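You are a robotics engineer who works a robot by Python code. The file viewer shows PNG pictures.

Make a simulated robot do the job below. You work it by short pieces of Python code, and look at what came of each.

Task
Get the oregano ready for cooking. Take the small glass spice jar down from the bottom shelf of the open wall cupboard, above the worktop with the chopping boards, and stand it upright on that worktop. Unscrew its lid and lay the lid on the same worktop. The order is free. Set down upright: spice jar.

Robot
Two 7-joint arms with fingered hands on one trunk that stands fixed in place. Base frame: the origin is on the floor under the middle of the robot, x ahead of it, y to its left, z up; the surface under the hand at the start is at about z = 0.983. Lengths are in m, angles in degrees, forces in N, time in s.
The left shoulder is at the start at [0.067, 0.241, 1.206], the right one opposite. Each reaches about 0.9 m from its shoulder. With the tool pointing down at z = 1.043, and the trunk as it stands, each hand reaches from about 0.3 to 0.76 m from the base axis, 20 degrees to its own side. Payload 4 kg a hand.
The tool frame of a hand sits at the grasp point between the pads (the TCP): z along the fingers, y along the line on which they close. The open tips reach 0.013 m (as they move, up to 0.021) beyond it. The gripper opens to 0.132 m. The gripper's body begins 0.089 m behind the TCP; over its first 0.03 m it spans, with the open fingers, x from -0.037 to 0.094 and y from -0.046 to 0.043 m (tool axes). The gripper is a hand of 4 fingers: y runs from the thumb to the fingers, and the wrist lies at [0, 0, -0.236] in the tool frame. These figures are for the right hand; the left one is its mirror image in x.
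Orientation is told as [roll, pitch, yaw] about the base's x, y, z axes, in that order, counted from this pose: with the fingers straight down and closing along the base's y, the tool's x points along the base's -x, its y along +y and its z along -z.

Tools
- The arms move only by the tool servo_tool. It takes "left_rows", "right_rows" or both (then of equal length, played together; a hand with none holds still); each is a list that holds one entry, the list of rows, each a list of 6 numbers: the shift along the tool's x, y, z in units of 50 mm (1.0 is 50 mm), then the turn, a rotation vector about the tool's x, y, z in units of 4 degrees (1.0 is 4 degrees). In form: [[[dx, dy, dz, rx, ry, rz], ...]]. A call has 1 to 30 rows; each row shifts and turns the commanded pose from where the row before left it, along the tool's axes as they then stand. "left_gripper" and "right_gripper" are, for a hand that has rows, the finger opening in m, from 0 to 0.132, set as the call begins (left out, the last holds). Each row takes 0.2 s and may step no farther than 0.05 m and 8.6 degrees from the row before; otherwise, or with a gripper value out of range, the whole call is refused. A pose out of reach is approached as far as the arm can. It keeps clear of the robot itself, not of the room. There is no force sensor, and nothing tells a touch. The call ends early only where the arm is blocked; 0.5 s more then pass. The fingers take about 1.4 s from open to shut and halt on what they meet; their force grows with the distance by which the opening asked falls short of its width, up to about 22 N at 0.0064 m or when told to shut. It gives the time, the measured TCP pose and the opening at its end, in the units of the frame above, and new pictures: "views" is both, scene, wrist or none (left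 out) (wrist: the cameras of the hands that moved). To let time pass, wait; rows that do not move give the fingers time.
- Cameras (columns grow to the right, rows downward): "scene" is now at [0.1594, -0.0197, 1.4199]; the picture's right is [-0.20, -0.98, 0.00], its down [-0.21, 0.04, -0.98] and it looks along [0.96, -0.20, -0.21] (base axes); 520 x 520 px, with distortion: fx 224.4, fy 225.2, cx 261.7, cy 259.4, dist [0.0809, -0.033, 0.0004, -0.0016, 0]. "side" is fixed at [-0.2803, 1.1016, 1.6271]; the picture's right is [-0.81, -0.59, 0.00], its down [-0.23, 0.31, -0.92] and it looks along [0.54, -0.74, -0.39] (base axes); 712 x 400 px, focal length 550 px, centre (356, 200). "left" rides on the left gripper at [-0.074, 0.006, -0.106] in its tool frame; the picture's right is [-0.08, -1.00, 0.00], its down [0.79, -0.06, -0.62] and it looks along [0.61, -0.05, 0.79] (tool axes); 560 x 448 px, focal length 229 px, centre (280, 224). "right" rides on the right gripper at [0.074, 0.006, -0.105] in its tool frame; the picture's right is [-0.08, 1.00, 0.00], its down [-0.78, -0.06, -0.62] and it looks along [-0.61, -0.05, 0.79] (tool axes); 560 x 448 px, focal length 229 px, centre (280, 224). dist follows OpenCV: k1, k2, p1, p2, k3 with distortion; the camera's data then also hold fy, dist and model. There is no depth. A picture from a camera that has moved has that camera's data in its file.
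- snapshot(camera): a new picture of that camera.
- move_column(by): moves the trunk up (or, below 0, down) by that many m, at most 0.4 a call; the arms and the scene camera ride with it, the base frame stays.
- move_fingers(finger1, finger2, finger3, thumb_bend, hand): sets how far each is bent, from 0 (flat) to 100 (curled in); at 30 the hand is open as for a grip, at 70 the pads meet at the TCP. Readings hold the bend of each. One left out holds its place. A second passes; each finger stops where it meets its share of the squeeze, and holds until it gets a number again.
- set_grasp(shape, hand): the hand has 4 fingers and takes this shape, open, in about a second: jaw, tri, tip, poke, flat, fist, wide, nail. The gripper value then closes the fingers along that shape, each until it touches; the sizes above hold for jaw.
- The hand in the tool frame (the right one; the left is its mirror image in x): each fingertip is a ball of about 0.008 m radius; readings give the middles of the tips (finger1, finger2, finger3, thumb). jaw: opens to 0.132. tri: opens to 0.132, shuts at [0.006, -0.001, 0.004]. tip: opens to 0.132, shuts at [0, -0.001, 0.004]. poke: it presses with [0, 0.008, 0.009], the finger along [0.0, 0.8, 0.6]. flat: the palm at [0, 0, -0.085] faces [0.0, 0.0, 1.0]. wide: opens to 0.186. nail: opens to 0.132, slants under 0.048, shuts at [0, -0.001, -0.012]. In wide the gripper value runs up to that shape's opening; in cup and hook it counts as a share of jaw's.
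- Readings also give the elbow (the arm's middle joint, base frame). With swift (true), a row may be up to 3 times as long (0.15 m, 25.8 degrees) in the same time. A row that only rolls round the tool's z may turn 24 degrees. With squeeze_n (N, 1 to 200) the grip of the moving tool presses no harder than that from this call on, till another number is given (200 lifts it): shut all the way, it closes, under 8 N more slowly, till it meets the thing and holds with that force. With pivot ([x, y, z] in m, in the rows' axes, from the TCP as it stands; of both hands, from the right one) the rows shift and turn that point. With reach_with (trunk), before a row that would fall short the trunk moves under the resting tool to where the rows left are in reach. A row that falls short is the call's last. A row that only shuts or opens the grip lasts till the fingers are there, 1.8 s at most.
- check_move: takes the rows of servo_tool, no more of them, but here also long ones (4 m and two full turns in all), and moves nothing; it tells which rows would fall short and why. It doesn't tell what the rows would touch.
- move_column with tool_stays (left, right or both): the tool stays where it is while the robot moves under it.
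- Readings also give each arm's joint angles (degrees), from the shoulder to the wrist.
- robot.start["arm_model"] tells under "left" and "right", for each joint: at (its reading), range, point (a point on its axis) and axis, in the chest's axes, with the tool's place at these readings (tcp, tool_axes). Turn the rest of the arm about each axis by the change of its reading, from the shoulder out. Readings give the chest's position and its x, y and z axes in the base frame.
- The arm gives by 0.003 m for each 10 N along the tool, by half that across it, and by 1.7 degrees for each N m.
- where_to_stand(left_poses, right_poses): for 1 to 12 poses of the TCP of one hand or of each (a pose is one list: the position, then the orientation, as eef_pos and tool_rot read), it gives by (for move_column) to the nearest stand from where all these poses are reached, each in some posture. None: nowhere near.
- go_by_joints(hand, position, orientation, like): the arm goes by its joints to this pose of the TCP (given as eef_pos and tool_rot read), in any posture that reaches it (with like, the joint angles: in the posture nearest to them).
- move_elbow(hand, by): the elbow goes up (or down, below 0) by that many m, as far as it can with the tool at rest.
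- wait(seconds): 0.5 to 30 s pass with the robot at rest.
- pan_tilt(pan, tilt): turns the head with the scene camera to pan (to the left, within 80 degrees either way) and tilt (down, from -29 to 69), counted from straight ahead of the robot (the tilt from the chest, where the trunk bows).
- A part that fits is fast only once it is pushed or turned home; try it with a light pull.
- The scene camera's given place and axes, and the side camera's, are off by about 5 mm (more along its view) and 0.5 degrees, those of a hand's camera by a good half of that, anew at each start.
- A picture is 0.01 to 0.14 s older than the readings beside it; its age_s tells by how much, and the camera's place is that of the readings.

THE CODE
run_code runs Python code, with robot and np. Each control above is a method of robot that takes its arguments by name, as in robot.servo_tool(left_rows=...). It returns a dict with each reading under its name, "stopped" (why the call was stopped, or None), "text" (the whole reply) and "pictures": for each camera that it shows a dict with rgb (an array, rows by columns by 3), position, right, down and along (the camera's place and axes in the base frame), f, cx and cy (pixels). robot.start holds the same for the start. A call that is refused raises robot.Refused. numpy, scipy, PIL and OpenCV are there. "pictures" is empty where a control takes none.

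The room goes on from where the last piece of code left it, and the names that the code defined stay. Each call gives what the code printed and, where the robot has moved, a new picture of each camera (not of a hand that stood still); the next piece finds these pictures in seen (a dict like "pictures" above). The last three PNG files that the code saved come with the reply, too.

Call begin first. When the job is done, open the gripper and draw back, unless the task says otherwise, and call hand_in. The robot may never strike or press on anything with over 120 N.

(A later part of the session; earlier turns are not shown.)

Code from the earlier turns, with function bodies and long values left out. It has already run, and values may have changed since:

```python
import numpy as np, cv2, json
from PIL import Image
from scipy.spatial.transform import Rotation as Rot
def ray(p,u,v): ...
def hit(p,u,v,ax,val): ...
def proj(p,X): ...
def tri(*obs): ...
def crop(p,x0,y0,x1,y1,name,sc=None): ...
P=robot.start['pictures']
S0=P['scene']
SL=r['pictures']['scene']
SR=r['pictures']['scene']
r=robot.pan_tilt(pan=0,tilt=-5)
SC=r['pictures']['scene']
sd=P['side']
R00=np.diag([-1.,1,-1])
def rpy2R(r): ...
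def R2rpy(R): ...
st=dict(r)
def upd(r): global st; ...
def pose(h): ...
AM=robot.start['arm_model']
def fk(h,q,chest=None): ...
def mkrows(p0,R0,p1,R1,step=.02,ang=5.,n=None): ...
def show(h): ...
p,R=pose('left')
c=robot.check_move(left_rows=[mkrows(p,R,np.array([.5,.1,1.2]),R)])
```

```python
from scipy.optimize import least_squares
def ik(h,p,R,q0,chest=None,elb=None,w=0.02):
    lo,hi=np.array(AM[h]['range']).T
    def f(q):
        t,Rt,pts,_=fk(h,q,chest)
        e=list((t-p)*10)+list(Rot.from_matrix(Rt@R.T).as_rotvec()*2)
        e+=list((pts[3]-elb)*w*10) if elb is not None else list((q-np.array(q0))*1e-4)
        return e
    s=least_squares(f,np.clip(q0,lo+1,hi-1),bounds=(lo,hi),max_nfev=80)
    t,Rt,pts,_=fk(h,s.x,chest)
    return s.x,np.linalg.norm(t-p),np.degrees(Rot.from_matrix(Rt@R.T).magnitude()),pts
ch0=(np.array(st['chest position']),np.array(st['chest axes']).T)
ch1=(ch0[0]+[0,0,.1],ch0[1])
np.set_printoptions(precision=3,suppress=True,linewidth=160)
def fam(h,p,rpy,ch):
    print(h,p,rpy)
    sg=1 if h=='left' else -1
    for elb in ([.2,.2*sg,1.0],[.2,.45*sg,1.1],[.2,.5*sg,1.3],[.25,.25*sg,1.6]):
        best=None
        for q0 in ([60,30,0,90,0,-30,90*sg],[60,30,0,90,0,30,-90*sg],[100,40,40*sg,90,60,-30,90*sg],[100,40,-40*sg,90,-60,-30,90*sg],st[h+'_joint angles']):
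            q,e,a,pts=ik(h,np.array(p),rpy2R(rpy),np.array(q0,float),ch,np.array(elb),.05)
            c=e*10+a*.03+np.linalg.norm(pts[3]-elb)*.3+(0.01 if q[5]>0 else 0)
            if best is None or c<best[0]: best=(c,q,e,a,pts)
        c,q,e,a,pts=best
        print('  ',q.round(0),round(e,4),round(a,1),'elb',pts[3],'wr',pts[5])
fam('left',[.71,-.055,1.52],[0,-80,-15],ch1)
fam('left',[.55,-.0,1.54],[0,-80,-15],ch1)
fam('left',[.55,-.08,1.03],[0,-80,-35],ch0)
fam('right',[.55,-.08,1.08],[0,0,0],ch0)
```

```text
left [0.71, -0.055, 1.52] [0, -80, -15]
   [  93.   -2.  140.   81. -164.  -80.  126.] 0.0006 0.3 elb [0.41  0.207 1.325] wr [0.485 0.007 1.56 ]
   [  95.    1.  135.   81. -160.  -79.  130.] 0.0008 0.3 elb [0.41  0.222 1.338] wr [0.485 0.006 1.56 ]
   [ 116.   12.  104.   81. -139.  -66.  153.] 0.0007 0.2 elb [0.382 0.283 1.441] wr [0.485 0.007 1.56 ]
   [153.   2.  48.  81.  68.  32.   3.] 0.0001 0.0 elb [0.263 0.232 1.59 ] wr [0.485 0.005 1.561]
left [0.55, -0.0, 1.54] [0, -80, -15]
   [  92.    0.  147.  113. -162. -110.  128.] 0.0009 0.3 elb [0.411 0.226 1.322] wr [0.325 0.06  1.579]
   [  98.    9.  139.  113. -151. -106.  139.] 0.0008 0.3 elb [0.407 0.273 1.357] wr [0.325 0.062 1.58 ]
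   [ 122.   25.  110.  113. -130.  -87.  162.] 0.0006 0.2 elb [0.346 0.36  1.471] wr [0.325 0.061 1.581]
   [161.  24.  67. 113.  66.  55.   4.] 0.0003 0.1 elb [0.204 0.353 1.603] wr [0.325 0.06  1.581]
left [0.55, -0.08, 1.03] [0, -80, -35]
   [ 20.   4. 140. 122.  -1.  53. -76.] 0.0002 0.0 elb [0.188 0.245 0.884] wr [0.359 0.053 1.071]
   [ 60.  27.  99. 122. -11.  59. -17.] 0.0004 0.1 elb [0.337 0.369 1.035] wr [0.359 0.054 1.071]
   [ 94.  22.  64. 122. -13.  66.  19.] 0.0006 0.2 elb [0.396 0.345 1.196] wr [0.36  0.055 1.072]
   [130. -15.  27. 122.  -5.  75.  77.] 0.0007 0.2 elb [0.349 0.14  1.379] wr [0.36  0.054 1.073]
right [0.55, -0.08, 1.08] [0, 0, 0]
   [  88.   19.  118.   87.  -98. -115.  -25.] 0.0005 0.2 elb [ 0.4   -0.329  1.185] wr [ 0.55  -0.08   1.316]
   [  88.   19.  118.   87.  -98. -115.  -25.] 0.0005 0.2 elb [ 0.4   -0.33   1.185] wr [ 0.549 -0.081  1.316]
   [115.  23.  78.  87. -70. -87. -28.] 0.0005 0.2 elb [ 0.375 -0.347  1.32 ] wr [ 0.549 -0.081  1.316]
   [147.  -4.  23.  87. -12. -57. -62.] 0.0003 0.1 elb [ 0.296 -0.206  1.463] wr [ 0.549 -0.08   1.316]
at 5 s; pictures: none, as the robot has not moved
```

```python
BOX={'ldoor':([.285,.24,1.45],[.64,.29,2.4]),'rdoor':([.29,-.42,1.45],[.64,-.38,2.4]),'side':([.37,-.5,0],[1,-.405,2.4]),'fridge':([.30,-1.2,0],[1,-.43,2.4]),
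 'top':([.37,-.41,.0],[1,.42,.983]),'stove':([.28,.40,.0],[1,1.2,1.02]),'shelf':([.62,-.41,1.45],[1,.5,1.472]),'shelf2':([.61,-.41,1.715],[1,.3,1.74])}
def bd(P,b):
    lo,hi=map(np.array,b);return np.linalg.norm(np.maximum(np.maximum(lo-P,P-hi),0),axis=-1)
def clear(h,q,ch=None):
    t,R,pts,ax=fk(h,q,ch)
    S=[];rr=[]
    for a,b,rad in ((pts[1],pts[3],.05),(pts[3]-ax[3]*.025,pts[3]+ax[3]*.025,.052),(pts[3],pts[4],.05),(pts[4],pts[5],.043),(pts[5]-ax[5]*.01,pts[5]+ax[5]*.01,.045),(pts[5],t-R[:,2]*.12,.038)):
        for s_ in np.linspace(0,1,8): S.append(a+(b-a)*s_);rr.append(rad)
    S=np.array(S);rr=np.array(rr)
    d={k:float((bd(S,b)-rr).min()) for k,b in BOX.items()}
    k=min(d,key=d.get);return round(d[k],3),k
def ik3(h,p,R,q3,q0,ch):
    idx=[0,1,3,4,5,6]
    def full(x): q=np.zeros(7);q[idx]=x;q[2]=q3;return q
    def f(x):
        t,Rt,_,_=fk(h,full(x),ch);return np.r_[(t-p)*5,Rot.from_matrix(Rt@R.T).as_rotvec()]
    s=least_squares(f,np.array(q0,float)[idx],method='lm',max_nfev=200)
    return full(s.x),np.linalg.norm(s.fun)
def hR(h,pitchdown,yaw):
    R=rpy2R([0,-90+pitchdown,yaw])
    return R if h=='left' else R@np.diag([-1.,-1,1])
def marg(h,q):
    lo,hi=np.array(AM[h]['range']).T;m=np.minimum(q-lo,hi-q);return round(m.min()),int(m.argmin())+1
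def scan(h,p,pd,yaw,up,q3s=(140,125,110,95,80)):
    ch=(ch0[0]+[0,0,up],ch0[1]);q0=[92,0,140,100,18,90,-52 if h=='left' else 52]
    print(h,p,'pd',pd,'yaw',yaw,'up',up)
    for q3 in q3s:
        q,e=ik3(h,np.array(p),hR(h,pd,yaw),q3,q0,ch);q=(q+180)%360-180;q0=q
        print('    ',q.round(0),round(e,3),'elb',fk(h,q,ch)[2][3],'marg',marg(h,q),clear(h,q,ch))
import time;t0=time.time()
for up in (0,.1):
  scan('left',[.71,-.055,1.515],10,-35,up)
  scan('left',[.58,-.055,1.535],10,-35,up)
  scan('right',[.71,-.055,1.515],10,20,up)
  scan('right',[.58,-.0,1.535],10,30,up)
print(time.time()-t0)
```

```text
left [0.71, -0.055, 1.515] pd 10 yaw -35 up 0
     [108.   3. 140.  63.  50.  65. -72.] 0.0 elb [0.396 0.242 1.312] marg (7, 3) (0.026, 'ldoor')
     [114.   9. 125.  63.  61.  58. -67.] 0.0 elb [0.383 0.27  1.341] marg (22, 3) (-0.006, 'ldoor')
     [121.  13. 110.  63.  72.  50. -62.] 0.0 elb [0.366 0.288 1.373] marg (36, 2) (-0.035, 'ldoor')
     [129.  14.  95.  63.  83.  42. -60.] 0.0 elb [0.344 0.297 1.405] marg (37, 2) (-0.05, 'ldoor')
     [137.  14.  80.  63.  96.  34. -60.] 0.0 elb [0.32  0.295 1.435] marg (33, 1) (-0.051, 'ldoor')
left [0.58, -0.055, 1.535] pd 10 yaw -35 up 0
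     [110.   9. 140.  88.  50.  82. -55.] 0.0 elb [0.39  0.273 1.324] marg (7, 3) (-0.003, 'ldoor')
     [119.  17. 125.  88.  61.  71. -47.] 0.0 elb [0.365 0.315 1.365] marg (22, 3) (-0.04, 'ldoor')
     [129.  22. 110.  88.  70.  61. -42.] 0.0 elb [0.332 0.34  1.404] marg (37, 3) (-0.05, 'ldoor')
     [139.  24.  95.  88.  78.  50. -39.] 0.0 elb [0.295 0.351 1.441] marg (31, 1) (-0.05, 'ldoor')
     [150.  23.  80.  88.  87.  40. -37.] 0.0 elb [0.255 0.349 1.475] marg (20, 1) (-0.05, 'ldoor')
right [0.71, -0.055, 1.515] pd 10 yaw 20 up 0
     [106.  13. 140.  76.  41.  76. -63.] 0.0 elb [ 0.394 -0.298  1.301] marg (7, 3) (0.029, 'shelf')
     [113.  19. 125.  76.  51.  68. -55.] 0.0 elb [ 0.375 -0.331  1.334] marg (22, 3) (0.009, 'side')
     [121.  23. 110.  76.  60.  61. -49.] 0.0 elb [ 0.352 -0.35   1.368] marg (37, 3) (0.004, 'side')
     [130.  25.  95.  76.  68.  53. -45.] 0.0 elb [ 0.326 -0.359  1.402] marg (40, 1) (-0.018, 'rdoor')
     [139.  25.  80.  76.  76.  44. -41.] 0.0 elb [ 0.299 -0.357  1.435] marg (31, 1) (-0.026, 'rdoor')
right [0.58, -0.0, 1.535] pd 10 yaw 30 up 0
     [110.  15. 140.  93.  51.  85. -53.] 0.0 elb [ 0.384 -0.311  1.324] marg (7, 3) (0.024, 'side')
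     [119.  23. 125.  93.  61.  74. -46.] 0.0 elb [ 0.355 -0.351  1.363] marg (22, 3) (-0.002, 'side')
     [129.  28. 110.  93.  69.  64. -41.] 0.0 elb [ 0.32  -0.375  1.4  ] marg (37, 3) (-0.019, 'rdoor')
     [140.  30.  95.  93.  76.  54. -37.] 0.0 elb [ 0.282 -0.385  1.435] marg (30, 1) (-0.041, 'rdoor')
     [151.  29.  80.  93.  84.  44. -35.] 0.0 elb [ 0.243 -0.383  1.468] marg (19, 1) (-0.024, 'rdoor')
left [0.71, -0.055, 1.515] pd 10 yaw -35 up 0.1
     [ 92.   7. 140.  81.  42.  65. -67.] 0.0 elb [0.411 0.265 1.322] marg (7, 3) (0.013, 'ldoor')
     [101.  15. 125.  81.  50.  57. -58.] 0.0 elb [0.402 0.303 1.364] marg (22, 3) (-0.026, 'ldoor')
     [110.  19. 110.  81.  57.  48. -50.] 0.0 elb [0.385 0.326 1.408] marg (37, 3) (-0.05, 'ldoor')
     [119.  21.  95.  81.  63.  40. -43.] 0.0 elb [0.365 0.337 1.452] marg (44, 2) (-0.05, 'ldoor')
     [129.  21.  80.  81.  68.  31. -35.] 0.0 elb [0.341 0.335 1.495] marg (41, 1) (-0.05, 'ldoor')
left [0.58, -0.055, 1.535] pd 10 yaw -35 up 0.1
     [ 95.  11. 140. 105.  42.  83. -51.] 0.0 elb [0.408 0.287 1.336] marg (7, 3) (-0.012, 'ldoor')
     [106.  21. 125. 105.  50.  72. -40.] 0.0 elb [0.387 0.338 1.392] marg (22, 3) (-0.05, 'ldoor')
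     [117.  26. 110. 105.  56.  62. -31.] 0.0 elb [0.357 0.367 1.445] marg (37, 3) (-0.05, 'ldoor')
     [130.  29.  95. 105.  60.  51. -24.] 0.0 elb [0.322 0.378 1.494] marg (39, 4) (-0.05, 'ldoor')
     [142.  28.  80. 105.  63.  41. -16.] 0.0 elb [0.283 0.376 1.539] marg (28, 1) (-0.05, 'ldoor')
right [0.71, -0.055, 1.515] pd 10 yaw 20 up 0.1
     [ 91.  17. 140.  92.  34.  75. -57.] 0.0 elb [ 0.402 -0.324  1.316] marg (7, 3) (0.011, 'side')
     [100.  25. 125.  92.  42.  68. -47.] 0.0 elb [ 0.386 -0.363  1.361] marg (22, 3) (-0.023, 'side')
     [110.  29. 110.  92.  48.  60. -39.] 0.0 elb [ 0.365 -0.385  1.406] marg (37, 3) (-0.033, 'side')
     [121.  31.  95.  92.  53.  53. -31.] 0.0 elb [ 0.342 -0.394  1.449] marg (49, 1) (-0.052, 'rdoor')
     [131.  31.  80.  92.  56.  45. -24.] 0.0 elb [ 0.316 -0.393  1.491] marg (39, 1) (-0.052, 'rdoor')
right [0.58, -0.0, 1.535] pd 10 yaw 30 up 0.1
     [ 96.  18. 140. 110.  44.  86. -48.] 0.0 elb [ 0.399 -0.329  1.34 ] marg (7, 3) (0.006, 'side')
     [107.  27. 125. 110.  51.  75. -38.] 0.0 elb [ 0.372 -0.377  1.393] marg (22, 3) (-0.035, 'side')
     [118.  33. 110. 110.  56.  65. -30.] 0.0 elb [ 0.34  -0.403  1.443] marg (34, 4) (-0.052, 'rdoor')
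     [131.  35.  95. 110.  60.  55. -23.] 0.0 elb [ 0.305 -0.413  1.488] marg (34, 4) (-0.052, 'rdoor')
     [143.  34.  80. 110.  63.  46. -16.] 0.0 elb [ 0.268 -0.411  1.53 ] marg (27, 1) (-0.047, 'rdoor')
1.1203649044036865
at 5 s; pictures: none, as the robot has not moved
```

```python
Q=(140,125,110,90,70,50,35,20,5)
for up in (0,.12):
  scan('right',[.71,-.055,1.515],10,0,up,Q)
  scan('right',[.585,.02,1.53],10,0,up,Q)
  scan('left',[.71,-.055,1.515],10,0,up,Q)
  scan('left',[.585,-.12,1.53],10,0,up,Q)
```

```text
right [0.71, -0.055, 1.515] pd 10 yaw 0 up 0
     [107.   2. 140.  72.  16.  89. -53.] 0.0 elb [ 0.397 -0.237  1.308] marg (7, 3) (0.032, 'shelf')
     [114.   9. 125.  72.  30.  85. -44.] 0.0 elb [ 0.383 -0.271  1.343] marg (22, 3) (0.032, 'shelf')
     [122.  13. 110.  72.  41.  79. -35.] 0.0 elb [ 0.362 -0.293  1.379] marg (36, 6) (0.032, 'shelf')
     [134.  15.  90.  72.  55.  70. -27.] 0.0 elb [ 0.326 -0.303  1.427] marg (36, 1) (0.025, 'rdoor')
     [146.  13.  70.  72.  69.  58. -20.] 0.0 elb [ 0.284 -0.293  1.47 ] marg (24, 1) (0.027, 'rdoor')
     [157.   7.  50.  72.  84.  46. -16.] 0.0 elb [ 0.24  -0.261  1.504] marg (13, 1) (0.032, 'shelf')
     [164.  -0.  35.  72.  98.  35. -17.] 0.0 elb [ 0.209 -0.223  1.52 ] marg (6, 1) (0.032, 'shelf')
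     [169. -10.  20.  72. 119.  24. -24.] 0.0 elb [ 0.184 -0.174  1.524] marg (1, 1) (0.032, 'shelf')
     [171. -20.   5.  72. 158.  16. -49.] 0.0 elb [ 0.169 -0.122  1.514] marg (-1, 1) (0.032, 'shelf')
right [0.585, 0.02, 1.53] pd 10 yaw 0 up 0
     [111.  -6. 140.  84.  14. 109. -47.] 0.0 elb [ 0.384 -0.186  1.331] marg (6, 6) (0.134, 'shelf')
     [121.   3. 125.  84.  32. 103. -34.] 0.0 elb [ 0.367 -0.233  1.378] marg (12, 6) (0.092, 'rdoor')
     [131.   8. 110.  84.  47.  95. -24.] 0.0 elb [ 0.335 -0.262  1.424] marg (20, 6) (0.058, 'rdoor')
     [146.  11.  90.  84.  63.  82. -15.] 0.0 elb [ 0.279 -0.275  1.477] marg (24, 1) (0.053, 'rdoor')
     [161.   8.  70.  84.  78.  67.  -9.] 0.0 elb [ 0.213 -0.262  1.519] marg (9, 1) (0.071, 'rdoor')
     [174.   0.  50.  84.  95.  50.  -8.] 0.0 elb [ 0.144 -0.219  1.542] marg (-4, 1) (0.134, 'shelf')
     [-177.  -10.   35.   84.  114.   37.  -13.] 0.0 elb [ 0.096 -0.167  1.542] marg (-111, 1) (0.134, 'shelf')
     [-170.  -22.   20.   84.  147.   25.  -33.] 0.0 elb [ 0.063 -0.102  1.522] marg (-104, 1) (0.134, 'shelf')
     [-167.  -36.    5.   84. -163.   23.  -70.] 0.0 elb [ 0.052 -0.039  1.485] marg (-101, 1) (0.134, 'shelf')
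left [0.71, -0.055, 1.515] pd 10 yaw 0 up 0
     [112. -13. 140.  55.   8.  84. -50.] 0.0 elb [0.375 0.143 1.329] marg (7, 3) (0.032, 'shelf')
     [117.  -8. 125.  55.  23.  82. -41.] 0.0 elb [0.369 0.169 1.358] marg (15, 2) (0.032, 'shelf')
     [124.  -4. 110.  55.  37.  78. -34.] 0.0 elb [0.355 0.186 1.389] marg (19, 2) (0.009, 'ldoor')
     [134.  -2.  90.  55.  55.  70. -26.] 0.0 elb [0.328 0.195 1.429] marg (21, 2) (-0.007, 'ldoor')
     [144.  -4.  70.  55.  73.  60. -21.] 0.0 elb [0.292 0.186 1.462] marg (19, 2) (-0.007, 'ldoor')
     [153.  -9.  50.  55.  93.  49. -19.] 0.0 elb [0.255 0.161 1.485] marg (14, 2) (0.012, 'ldoor')
     [159. -15.  35.  55. 110.  41. -22.] 0.0 elb [0.229 0.133 1.492] marg (8, 2) (0.032, 'shelf')
     [163. -22.  20.  55. 132.  33. -29.] 0.0 elb [0.208 0.1   1.489] marg (1, 2) (0.032, 'shelf')
     [164. -30.   5.  55. 160.  29. -43.] 0.0 elb [0.194 0.067 1.476] marg (-7, 2) (0.032, 'shelf')
left [0.585, -0.12, 1.53] pd 10 yaw 0 up 0
     [115. -21. 140.  66.   6. 103. -45.] 0.0 elb [0.352 0.102 1.343] marg (2, 2) (0.098, 'ldoor')
     [123. -13. 125.  66.  25.  99. -34.] 0.0 elb [0.345 0.137 1.384] marg (10, 2) (0.048, 'ldoor')
     [133.  -9. 110.  66.  42.  93. -24.] 0.0 elb [0.322 0.161 1.425] marg (14, 2) (0.019, 'ldoor')
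     [146.  -6.  90.  66.  63.  82. -16.] 0.0 elb [0.276 0.173 1.473] marg (17, 2) (0.015, 'ldoor')
     [159.  -9.  70.  66.  83.  68. -11.] 0.0 elb [0.218 0.161 1.507] marg (11, 1) (0.032, 'ldoor')
     [171. -15.  50.  66. 105.  53. -12.] 0.0 elb [0.158 0.126 1.519] marg (-1, 1) (0.094, 'ldoor')
     [179. -23.  35.  66. 127.  43. -19.] 0.0 elb [0.119 0.088 1.512] marg (-9, 1) (0.134, 'shelf')
     [-175.  -33.   20.   66.  156.   36.  -34.] 0.0 elb [0.092 0.044 1.489] marg (-109, 1) (0.134, 'shelf')
     [-173.  -43.    5.   66. -172.   34.  -53.] 0.0 elb [0.082 0.004 1.457] marg (-107, 1) (0.134, 'shelf')
right [0.71, -0.055, 1.515] pd 10 yaw 0 up 0.12
     [ 88.   6. 140.  91.   7.  91. -50.] 0.0 elb [ 0.412 -0.256  1.318] marg (7, 3) (0.032, 'shelf')
     [ 98.  14. 125.  91.  20.  88. -37.] 0.0 elb [ 0.404 -0.302  1.368] marg (22, 3) (0.032, 'shelf')
     [108.  19. 110.  91.  30.  83. -26.] 0.0 elb [ 0.387 -0.329  1.421] marg (32, 6) (-0.008, 'rdoor')
     [123.  22.  90.  91.  41.  74. -13.] 0.0 elb [ 0.355 -0.341  1.488] marg (41, 6) (-0.013, 'rdoor')
     [138.  19.  70.  91.  51.  63.  -2.] 0.0 elb [ 0.315 -0.329  1.551] marg (32, 1) (-0.009, 'rdoor')
     [152.  12.  50.  91.  60.  50.   9.] 0.0 elb [ 0.266 -0.288  1.605] marg (18, 1) (0.024, 'rdoor')
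     [160.   2.  35.  91.  66.  37.  19.] 0.0 elb [ 0.227 -0.236  1.632] marg (10, 1) (0.032, 'shelf')
     [167. -11.  20.  91.  69.  23.  31.] 0.0 elb [ 0.191 -0.166  1.64 ] marg (3, 1) (0.032, 'shelf')
     [171. -26.   5.  91.  57.   8.  59.] 0.0 elb [ 0.167 -0.09   1.62 ] marg (-3, 2) (0.032, 'shelf')
right [0.585, 0.02, 1.53] pd 10 yaw 0 up 0.12
     [ 90.  -8. 140. 103.  -3. 113. -50.] 0.0 elb [ 0.405 -0.175  1.325] marg (2, 6) (0.134, 'shelf')
     [103.   4. 125. 103.  19. 110. -30.] 0.0 elb [ 0.405 -0.241  1.396] marg (5, 6) (0.077, 'rdoor')
     [116.  11. 110. 103.  35. 103. -15.] 0.0 elb [ 0.38  -0.279  1.466] marg (12, 6) (0.04, 'rdoor')
     [134.  14.  90. 103.  51.  89.  -1.] 0.0 elb [ 0.326 -0.296  1.548] marg (26, 6) (0.032, 'rdoor')
     [153.  11.  70. 103.  63.  73.  10.] 0.0 elb [ 0.253 -0.279  1.615] marg (17, 1) (0.042, 'rdoor')
     [171.   1.  50. 103.  75.  52.  19.] 0.0 elb [ 0.164 -0.222  1.657] marg (-1, 1) (0.126, 'rdoor')
     [-176.  -13.   35.  103.   86.   32.   24.] 0.0 elb [ 0.094 -0.146  1.657] marg (-110, 1) (0.134, 'shelf')
     [-166.  -33.   20.  103.  116.    9.   11.] 0.0 elb [ 0.044 -0.047  1.61 ] marg (-100, 1) (0.134, 'shelf')
     [-159.  -55.    5.  103.  -99.   17. -118.] 0.0 elb [0.038 0.04  1.523] marg (-93, 1) (0.134, 'shelf')
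left [0.71, -0.055, 1.515] pd 10 yaw 0 up 0.12
     [ 90. -11. 140.  77.  -4.  89. -49.] 0.0 elb [0.401 0.155 1.329] marg (7, 3) (0.032, 'shelf')
     [ 99.  -3. 125.  77.  11.  88. -36.] 0.0 elb [0.406 0.197 1.376] marg (20, 2) (0.009, 'ldoor')
     [109.   2. 110.  77.  24.  85. -24.] 0.0 elb [0.397 0.225 1.427] marg (25, 2) (-0.045, 'ldoor')
     [123.   5.  90.  77.  41.  76. -11.] 0.0 elb [0.368 0.238 1.495] marg (28, 2) (-0.05, 'ldoor')
     [137.   2.  70.  77.  55.  65.  -0.] 0.0 elb [0.325 0.225 1.555] marg (25, 2) (-0.045, 'ldoor')
     [150.  -5.  50.  77.  70.  51.   8.] 0.0 elb [0.272 0.185 1.598] marg (18, 2) (-0.013, 'ldoor')
     [158. -14.  35.  77.  82.  38.  13.] 0.0 elb [0.231 0.138 1.613] marg (9, 2) (0.032, 'shelf')
     [165. -26.  20.  77.  99.  24.  12.] 0.0 elb [0.194 0.082 1.605] marg (-3, 2) (0.032, 'shelf')
     [168. -38.   5.  77. 133.  12.  -7.] 0.0 elb [0.171 0.028 1.578] marg (-15, 2) (0.032, 'shelf')
left [0.585, -0.12, 1.53] pd 10 yaw 0 up 0.12
     [ 90. -24. 140.  87. -15. 107. -51.] 0.0 elb [0.374 0.084 1.328] marg (-1, 2) (0.107, 'ldoor')
     [103. -13. 125.  87.   9. 108. -32.] 0.0 elb [0.391 0.142 1.394] marg (7, 6) (0.039, 'ldoor')
     [116.  -6. 110.  87.  29. 103. -16.] 0.0 elb [0.377 0.179 1.465] marg (12, 6) (-0.0, 'ldoor')
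     [134.  -2.  90.  87.  51.  90.  -0.] 0.0 elb [0.327 0.196 1.549] marg (21, 2) (-0.013, 'ldoor')
     [153.  -6.  70.  87.  69.  72.  10.] 0.0 elb [0.251 0.179 1.612] marg (17, 1) (0.002, 'ldoor')
     [171. -16.  50.  87.  88.  51.  15.] 0.0 elb [0.16  0.124 1.638] marg (-1, 1) (0.093, 'ldoor')
     [-177.  -29.   35.   87.  111.   32.   10.] 0.0 elb [0.095 0.06  1.619] marg (-111, 1) (0.134, 'shelf')
     [-166.  -46.   20.   87.  164.   18.  -26.] 0.0 elb [ 0.053 -0.012  1.561] marg (-100, 1) (0.134, 'shelf')
     [-159.  -63.    5.   87. -127.   24.  -78.] 0.0 elb [ 0.051 -0.067  1.482] marg (-93, 1) (0.134, 'shelf')
at 5 s; pictures: none, as the robot has not moved
```

```python
def scan2(h,p,R,up,q3s,q0):
    ch=(ch0[0]+[0,0,up],ch0[1])
    print(h,p,R2rpy(R).round(0),'up',up)
    for q3 in q3s:
        q,e=ik3(h,np.array(p),R,q3,q0,ch);q=(q+180)%360-180;q0=q
        print('    ',q.round(0),round(e,3),'elb',fk(h,q,ch)[2][3],'marg',marg(h,q),clear(h,q,ch))
for up in (0,-.08):
  scan2('right',[.57,.0,1.022],hR('right',12,25),up,Q,[20,4,140,120,0,50,-70])
  scan2('left',[.57,.0,1.08],rpy2R([0,0,0]),up,Q[::-1],st['left_joint angles'])
scan2('right',[.585,.02,1.3],hR('right',12,10),0,Q,[60,4,140,120,0,50,-70])
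```

```text
right [0.57, 0.0, 1.022] [  -0.   78. -155.] up 0
     [ 23.  14. 140. 126.  -7.  58. -62.] 0.0 elb [ 0.199 -0.309  0.896] marg (7, 3) (0.016, 'top')
     [ 36.  26. 125. 126. -10.  61. -40.] 0.0 elb [ 0.253 -0.371  0.947] marg (18, 4) (0.005, 'fridge')
     [ 50.  32. 110. 126. -11.  63. -24.] 0.0 elb [ 0.295 -0.402  1.004] marg (18, 4) (-0.031, 'fridge')
     [ 69.  35.  90. 126. -12.  67.  -6.] 0.0 elb [ 0.338 -0.415  1.082] marg (18, 4) (-0.037, 'fridge')
     [ 88.  32.  70. 126. -11.  70.  12.] 0.0 elb [ 0.37  -0.402  1.164] marg (18, 4) (-0.05, 'side')
     [106.  23.  50. 126.  -9.  73.  33.] 0.0 elb [ 0.389 -0.354  1.258] marg (18, 4) (-0.016, 'side')
     [119.   9.  35. 126.  -6.  76.  54.] 0.0 elb [ 0.387 -0.278  1.332] marg (18, 4) (0.026, 'top')
     [131. -14.  20. 126.  -0.  78.  82.] 0.0 elb [ 0.348 -0.15   1.385] marg (9, 2) (0.026, 'top')
     [139. -44.   5. 126.   6.  76. 116.] 0.0 elb [ 0.263 -0.002  1.359] marg (-21, 2) (0.026, 'top')
left [0.57, 0.0, 1.08] [0. 0. 0.] up 0
     [145. -28.   5.  73.  20. -65. 103.] 0.0 elb [0.281 0.079 1.424] marg (-5, 2) (0.088, 'ldoor')
     [142. -17.  20.  73.  -1. -63. 117.] 0.0 elb [0.304 0.132 1.432] marg (6, 2) (0.036, 'ldoor')
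     [137.  -7.  35.  73. -23. -66. 130.] 0.0 elb [0.331 0.182 1.421] marg (16, 2) (0.001, 'ldoor')
     [130.   1.  50.  73. -41. -72. 140.] 0.0 elb [0.356 0.223 1.394] marg (24, 2) (0.0, 'ldoor')
     [119.   8.  70.  73. -62. -83. 149.] 0.0 elb [0.384 0.257 1.341] marg (23, 7) (0.035, 'ldoor')
     [106.  10.  90.  73. -79. -96. 154.] 0.0 elb [0.403 0.269 1.28 ] marg (18, 7) (0.094, 'ldoor')
     [  94.    8.  110.   73.  -96. -109.  154.] 0.0 elb [0.412 0.257 1.216] marg (6, 6) (0.095, 'shelf')
     [  85.    3.  125.   73. -111. -119.  151.] 0.0 elb [0.41  0.234 1.171] marg (-4, 6) (0.095, 'shelf')
     [  77.   -4.  140.   73. -129. -129.  145.] 0.0 elb [0.401 0.197 1.132] marg (-14, 6) (0.082, 'top')
right [0.57, 0.0, 1.022] [  -0.   78. -155.] up -0.08
     [ 35.  14. 140. 131.   0.  72. -60.] 0.0 elb [ 0.262 -0.303  0.849] marg (7, 3) (-0.007, 'top')
     [ 49.  26. 125. 131.   1.  72. -40.] 0.0 elb [ 0.307 -0.37   0.915] marg (13, 4) (-0.023, 'top')
     [ 64.  33. 110. 131.   2.  72. -24.] 0.0 elb [ 0.336 -0.402  0.983] marg (13, 4) (-0.032, 'fridge')
     [ 83.  35.  90. 131.   2.  71.  -5.] 0.0 elb [ 0.36  -0.416  1.071] marg (13, 4) (-0.046, 'side')
     [102.  33.  70. 131.   3.  70.  13.] 0.0 elb [ 0.37  -0.402  1.163] marg (13, 4) (-0.052, 'side')
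     [122.  23.  50. 131.   3.  69.  36.] 0.0 elb [ 0.365 -0.352  1.262] marg (13, 4) (-0.014, 'side')
     [136.   8.  35. 131.   2.  68.  59.] 0.0 elb [ 0.338 -0.27   1.338] marg (13, 4) (0.026, 'top')
     [149. -18.  20. 131.   1.  67.  93.] 0.0 elb [ 0.274 -0.125  1.376] marg (5, 2) (0.026, 'top')
     [159. -54.   5. 131.  -1.  67. 135.] 0.0 elb [0.179 0.038 1.294] marg (-31, 2) (0.026, 'top')
left [0.57, 0.0, 1.08] [0. 0. 0.] up -0.08
     [149. -26.   5.  65.  18. -76. 105.] 0.0 elb [0.268 0.09  1.363] marg (-3, 2) (0.097, 'shelf')
     [147. -16.  20.  65.   0. -75. 115.] 0.0 elb [0.287 0.135 1.371] marg (7, 2) (0.062, 'ldoor')
     [142.  -8.  35.  65. -18. -76. 126.] 0.0 elb [0.31  0.178 1.363] marg (15, 2) (0.051, 'ldoor')
     [136.  -1.  50.  65. -35. -81. 135.] 0.0 elb [0.335 0.213 1.343] marg (22, 2) (0.051, 'ldoor')
     [126.   5.  70.  65. -55. -90. 144.] 0.0 elb [0.365 0.243 1.3  ] marg (25, 6) (0.078, 'ldoor')
     [ 114.    7.   90.   65.  -72. -101.  150.] 0.0 elb [0.39  0.253 1.248] marg (14, 6) (0.095, 'shelf')
     [ 103.    5.  110.   65.  -90. -113.  152.] 0.0 elb [0.406 0.243 1.194] marg (2, 6) (0.095, 'shelf')
     [  95.    1.  125.   65. -105. -122.  151.] 0.0 elb [0.411 0.222 1.154] marg (-7, 6) (0.095, 'shelf')
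     [  89.   -5.  140.   65. -122. -131.  146.] 0.0 elb [0.408 0.191 1.119] marg (-16, 6) (0.068, 'top')
right [0.585, 0.02, 1.3] [   0.   78. -170.] up 0
     [ 70.  -4. 140. 118.  -3. 105. -55.] 0.0 elb [ 0.389 -0.201  1.089] marg (7, 3) (0.04, 'top')
     [ 85.  10. 125. 118.  14. 103. -32.] 0.0 elb [ 0.408 -0.279  1.171] marg (12, 6) (0.06, 'side')
     [100.  18. 110. 118.  27.  97. -15.] 0.0 elb [ 0.4   -0.321  1.253] marg (18, 6) (0.024, 'side')
     [120.  21.  90. 118.  38.  86.   2.] 0.0 elb [ 0.364 -0.338  1.353] marg (26, 4) (0.015, 'side')
     [140.  18.  70. 118.  46.  72.  18.] 0.0 elb [ 0.307 -0.32   1.442] marg (26, 4) (0.006, 'rdoor')
     [160.   6.  50. 118.  50.  54.  36.] 0.0 elb [ 0.224 -0.257  1.514] marg (10, 1) (0.066, 'rdoor')
     [175. -10.  35. 118.  46.  35.  59.] 0.0 elb [ 0.142 -0.164  1.534] marg (-5, 1) (0.158, 'shelf')
     [-169.  -37.   20.  118.    2.   20.  127.] 0.0 elb [ 0.065 -0.025  1.475] marg (-103, 1) (0.158, 'shelf')
     [-149.  -85.    5.  118.  -50.   48. -143.] 0.0 elb [0.081 0.1   1.247] marg (-83, 1) (0.158, 'shelf')
at 5 s; pictures: none, as the robot has not moved
```

```python
def go(h,p=None,R=None,step=.02,ang=5.,views='none',grip=None,quiet=False,**kw):
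    p0,R0=pose(h)
    p=p0 if p is None else np.array(p,float); R=R0 if R is None else R
    rows=mkrows(p0,R0,p,R,step,ang)
    for i in range(0,len(rows),30):
        a={h+'_rows':[rows[i:i+30]]}
        if grip is not None: a[h+'_gripper']=grip
        if views!='none' and i+30>=len(rows): a['views']=views
        r=upd(robot.servo_tool(**a,**kw))
        if r['stopped']: break
    if not quiet: show(h);print('    clear',clear(h,st[h+'_joint angles']))
    return r
r=go('left',[.52,.10,1.37],rpy2R([0,0,0]))
print(r['text'])
if st['left_elbow'][1]<.19:
    r=go('left',[.52,.08,1.32],rpy2R([0,0,0]))
```

```text
left pos [0.5194, 0.0995, 1.3688] rot [0.0, 0.0, 0.0] open 0.1319 q [160.6, -10.3, 9.0, 51.9, 5.9, -103.3, 103.8] elb [0.227, 0.1765, 1.5039] stop None t 6.2
    clear (0.014, 'ldoor')
time: 6.2
left_eef_pos: [0.5194, 0.0995, 1.3688]
left_tool_rot: [0.0, 0.0, 0.0]
left_opening: 0.1319
left_shape: jaw
left_bend: [30.0, 30.0, 30.0, 30.0]
left_fingertips: [[-0.0223, 0.0745, 0.0051], [-0.0004, 0.074, 0.0049], [0.0232, 0.0739, 0.0047], [0.0, -0.0754, 0.0046]]
left_joint angles: [160.6, -10.3, 9.0, 51.9, 5.9, -103.3, 103.8]
left_elbow: [0.227, 0.1765, 1.5039]
right_eef_pos: [0.5585, -0.2418, 1.2694]
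right_tool_rot: [0.1, 0.0, 0.1]
right_opening: 0.1319
right_shape: jaw
right_bend: [30.0, 30.0, 30.0, 30.0]
right_fingertips: [[0.0229, 0.0739, 0.005], [-0.0002, 0.0736, 0.0049], [-0.0237, 0.074, 0.0046], [0.0006, -0.0747, 0.0041]]
right_joint angles: [158.4, 5.2, 7.9, 70.0, -8.0, -85.3, -84.4]
right_elbow: [0.2418, -0.2687, 1.5018]
left joints allow a turn about the tool's z of: [300.0, -50.0]
trunk travel left (down, up): [-0.219, 0.132]
chest position: [0.0477, -0.0007, 1.2084]
chest axes: [[0.9977, 0.0, -0.0673], [0.0, 1.0, 0.0], [0.0673, 0.0, 0.9977]]
head pan, tilt: [0.0, -5.0]
left pos [0.5187, 0.0804, 1.3208] rot [0.0, 0.0, 0.0] open 0.1319 q [162.2, -10.2, 13.6, 63.2, 4.2, -93.4, 106.7] elb [0.219, 0.1719, 1.5082] stop None t 7.2
    clear (0.021, 'ldoor')
at 7 s; pictures: scene, left, side
```

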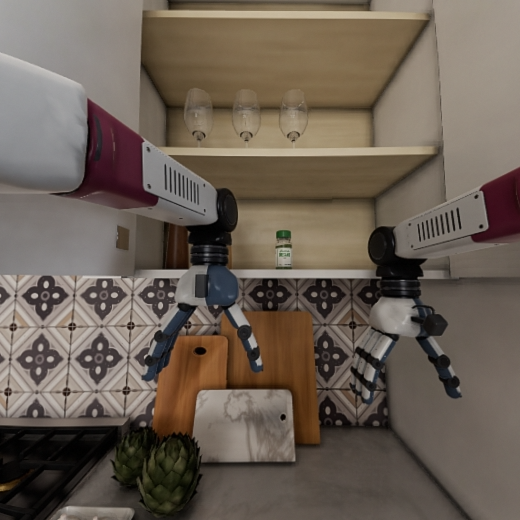

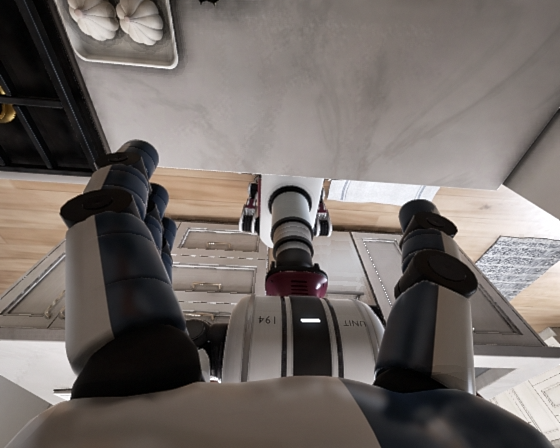

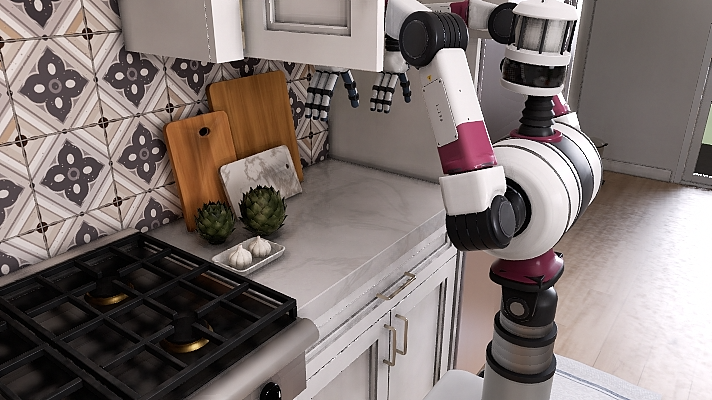

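```python
for tgt in ([.52,.06,1.27],[.52,.04,1.21]):
    r=go('left',tgt,rpy2R([0,0,0]))
    if clear('left',st['left_joint angles'])[0]<.012: break
else:
    r=upd(robot.move_column(by=-.05));show('left');show('right');print(st['chest position'],st['chest axes'],clear('left',st['left_joint angles']),clear('right',st['right_joint angles']))
```

```text
left pos [0.5213, 0.0608, 1.2717] rot [0.1, 0.0, 0.0] open 0.1319 q [161.3, -10.0, 18.2, 70.6, 1.9, -84.9, 110.4] elb [0.2201, 0.171, 1.5085] stop None t 8.2
    clear (0.018, 'ldoor')
left pos [0.5192, 0.0387, 1.2093] rot [0.0, 0.0, 0.0] open 0.1319 q [159.1, -10.4, 22.1, 78.4, -0.4, -74.9, 114.4] elb [0.2344, 0.1689, 1.4984] stop None t 9.5
    clear (0.013, 'ldoor')
left pos [0.5188, 0.0389, 1.1612] rot [-0.2, -0.3, 0.0] open 0.1319 q [166.7, -6.7, 26.9, 84.0, -4.5, -73.0, 118.7] elb [0.2465, 0.1886, 1.4596] stop None t 10.7
right pos [0.5567, -0.2415, 1.2232] rot [0.0, -0.2, 0.0] open 0.1319 q [167.4, 10.0, 13.8, 76.6, -14.3, -84.1, -79.1] elb [0.2454, -0.2927, 1.4599] stop None t 10.7
[0.0689, -0.0001, 1.1601] [[0.9878, -0.0001, -0.156], [0.0, 1.0, -0.0003], [0.156, 0.0002, 0.9878]] (-0.008, 'ldoor') (0.018, 'shelf')
at 11 s; pictures: scene, right, left, side
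```

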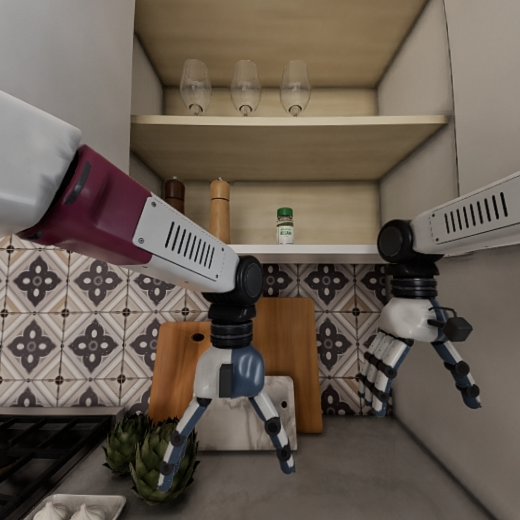

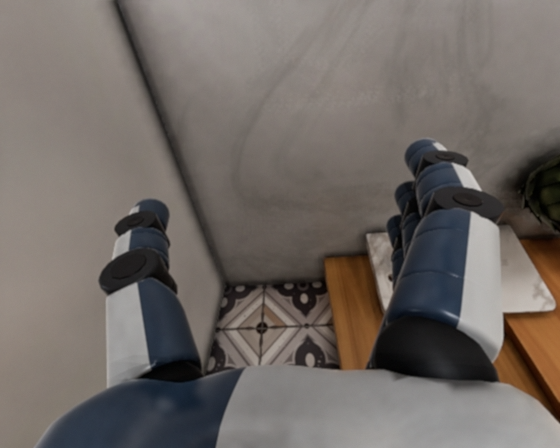

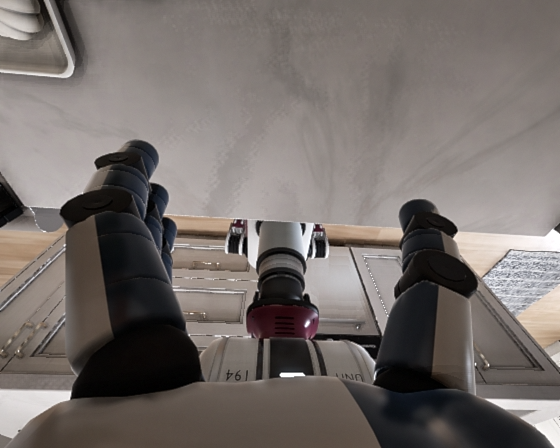

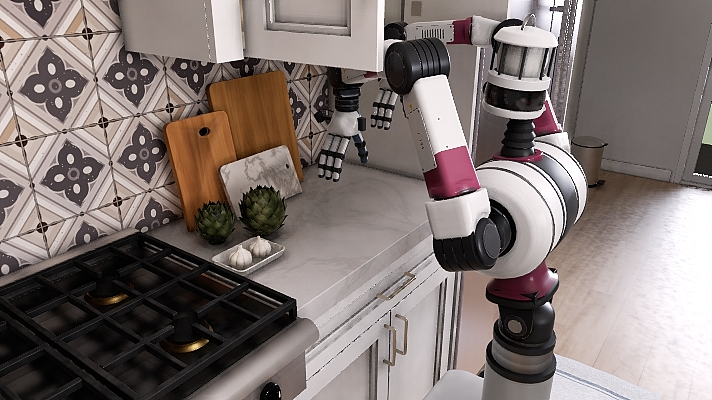

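```python
a=P['side']['rgb'][0:130,220:470];b=seen['side']['rgb'][0:130,220:470]
Image.fromarray(np.vstack([a,b])).resize((1250,1300),Image.LANCZOS).save('a.png')
r=upd(robot.pan_tilt(pan=45,tilt=-20)); S1=r['pictures']['scene'];crop(S1,0,0,520,520,'b.png',2)
print({k:v for k,v in S1.items() if k!='rgb'})
```

```text
{'position': array([0.154, 0.056, 1.42 ]), 'right': array([ 0.707, -0.708,  0.   ]), 'down': array([ 0.242,  0.242, -0.94 ]), 'along': array([0.665, 0.664, 0.342]), 'f': 224.4, 'cx': 261.7, 'cy': 259.4, 'fy': 225.2, 'dist': array([ 0.081, -0.033,  0.   , -0.002,  0.   ]), 'model': 'radial', 'age_s': 0.025}
at 12 s; pictures: scene, side, a.png, b.png
```

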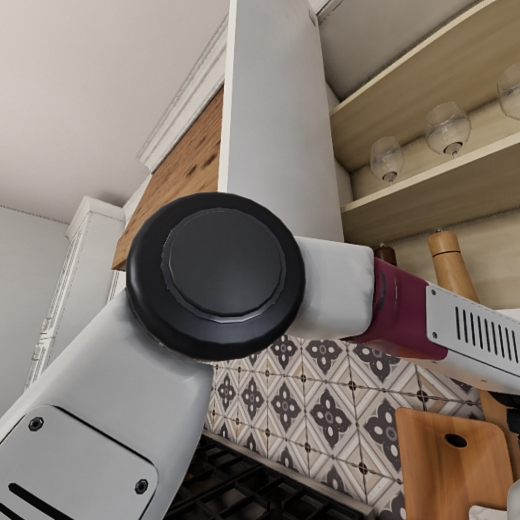

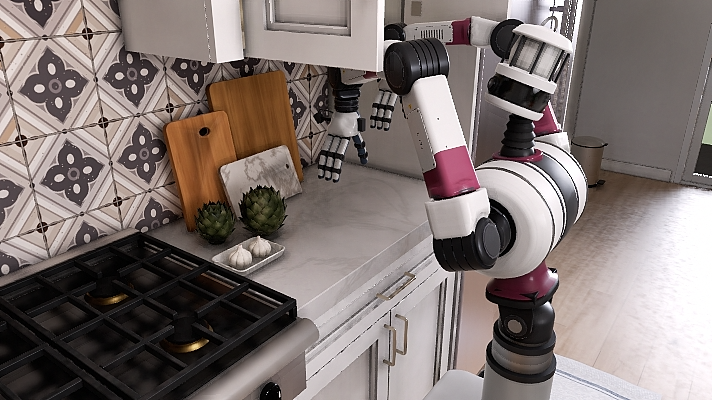

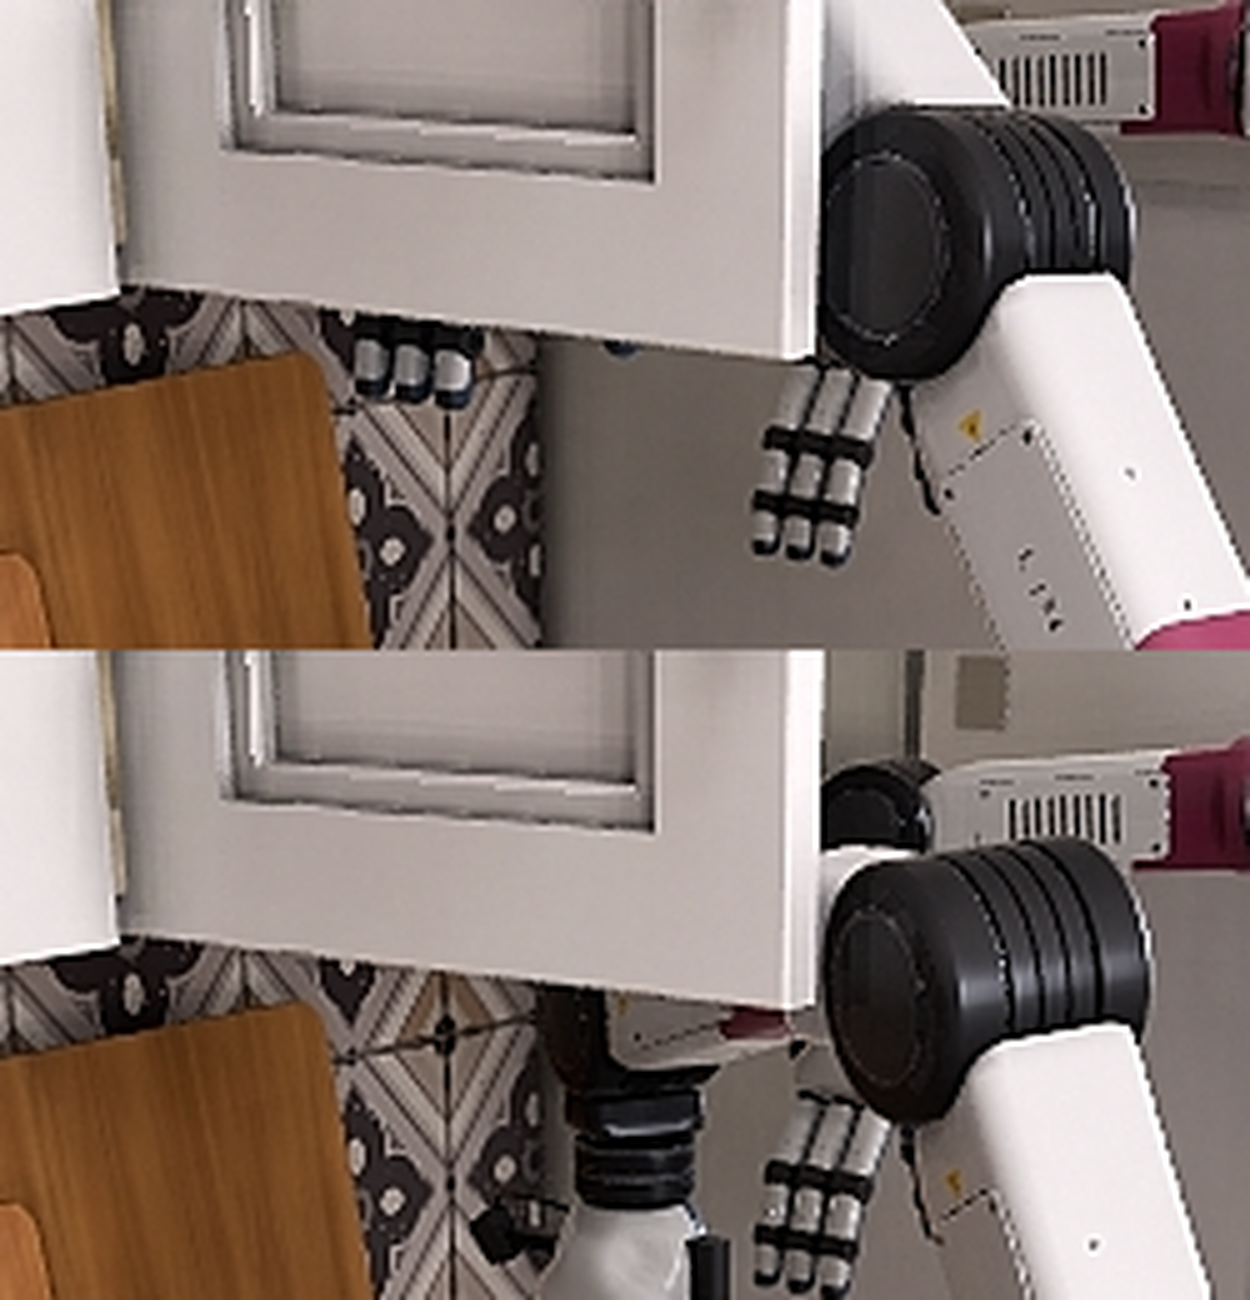

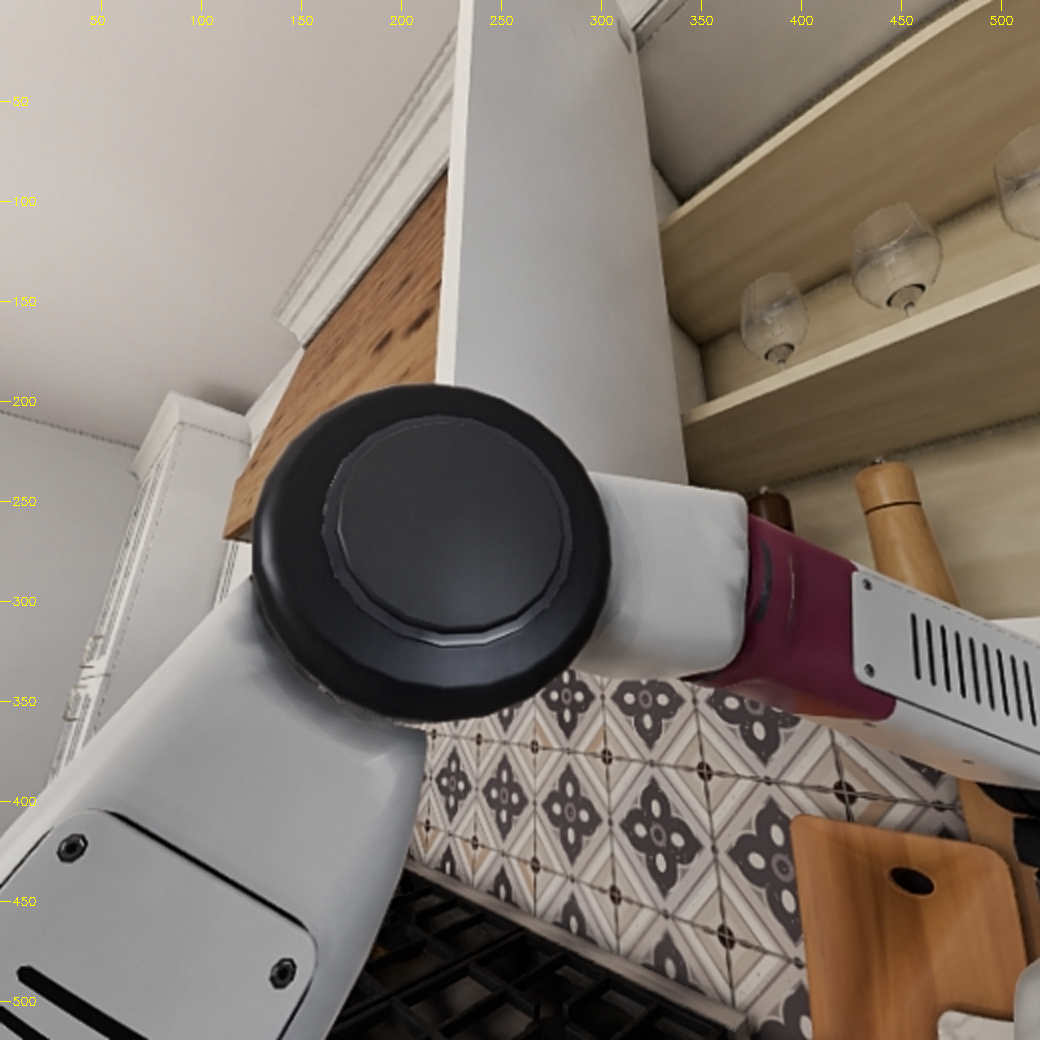

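```python
def tri2d(*obs):
    A=np.zeros((2,2));b=np.zeros(2)
    for o in obs:
        p,r=ray(*o);r=r[:2]/np.linalg.norm(r[:2]);M=np.eye(2)-np.outer(r,r);A+=M;b+=M@p[:2]
    return np.linalg.solve(A,b)
print('inner',tri2d((sd,384.3,30),(S1,228,190)),tri2d((sd,384.3,30),(SL,221,170)))
print('outer',tri2d((sd,377,30),(S1,218,190)),tri2d((sd,377,30),(SL,210.5,170)))
c=tri2d((sd,377,30),(S1,218,190));print(hit(sd,376.5,71.5,0,c[0]))
print('elbow px',proj(sd,[st['left_elbow']]),proj(S1,[st['left_elbow']]))
t,R,pts,ax=fk('left',st['left_joint angles']);print(pts,ax[3])
```

```text
inner [0.285 0.244] [0.285 0.244]
outer [0.286 0.266] [0.286 0.266]
[0.286 0.266 1.455]
elbow px [[417.778  64.941]] [[219.49  281.153]]
[[0.091 0.171 1.156]
 [0.091 0.242 1.156]
 [0.13  0.231 1.251]
 [0.246 0.189 1.459]
 [0.34  0.14  1.459]
 [0.521 0.041 1.396]
 [0.521 0.041 1.341]] [ 0.458  0.886 -0.077]
at 12 s; pictures: none, as the robot has not moved
```

```python
BOX['ldoor']=([.285,.244,1.455],[.64,.285,2.4])
robot.pan_tilt(pan=0,tilt=20)
for tgt in ([.525,.005,1.15],[.535,-.015,1.12],[.545,-.02,1.08]):
    c0=clear('left',st['left_joint angles'])[0]
    r=go('left',tgt,rpy2R([0,0,0]))
    if clear('left',st['left_joint angles'])[0]<c0-.001: break
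```

```text
left pos [0.5243, 0.0038, 1.1493] rot [-0.1, 0.0, 0.0] open 0.1319 q [162.7, -8.0, 32.2, 80.0, -8.0, -73.6, 124.6] elb [0.2672, 0.178, 1.4466] stop None t 14.6
    clear (-0.004, 'ldoor')
left pos [0.5356, -0.0143, 1.1199] rot [-0.1, 0.0, 0.0] open 0.1319 q [157.8, -9.0, 34.5, 78.2, -11.3, -71.3, 127.8] elb [0.2874, 0.1724, 1.4293] stop None t 15.4
    clear (0.01, 'ldoor')
left pos [0.544, -0.0201, 1.0802] rot [-0.1, 0.0, 0.0] open 0.1319 q [154.8, -10.1, 33.8, 79.5, -12.3, -66.7, 128.4] elb [0.3038, 0.1635, 1.4144] stop None t 16.4
    clear (0.021, 'ldoor')
at 16 s; pictures: scene, left, side
```

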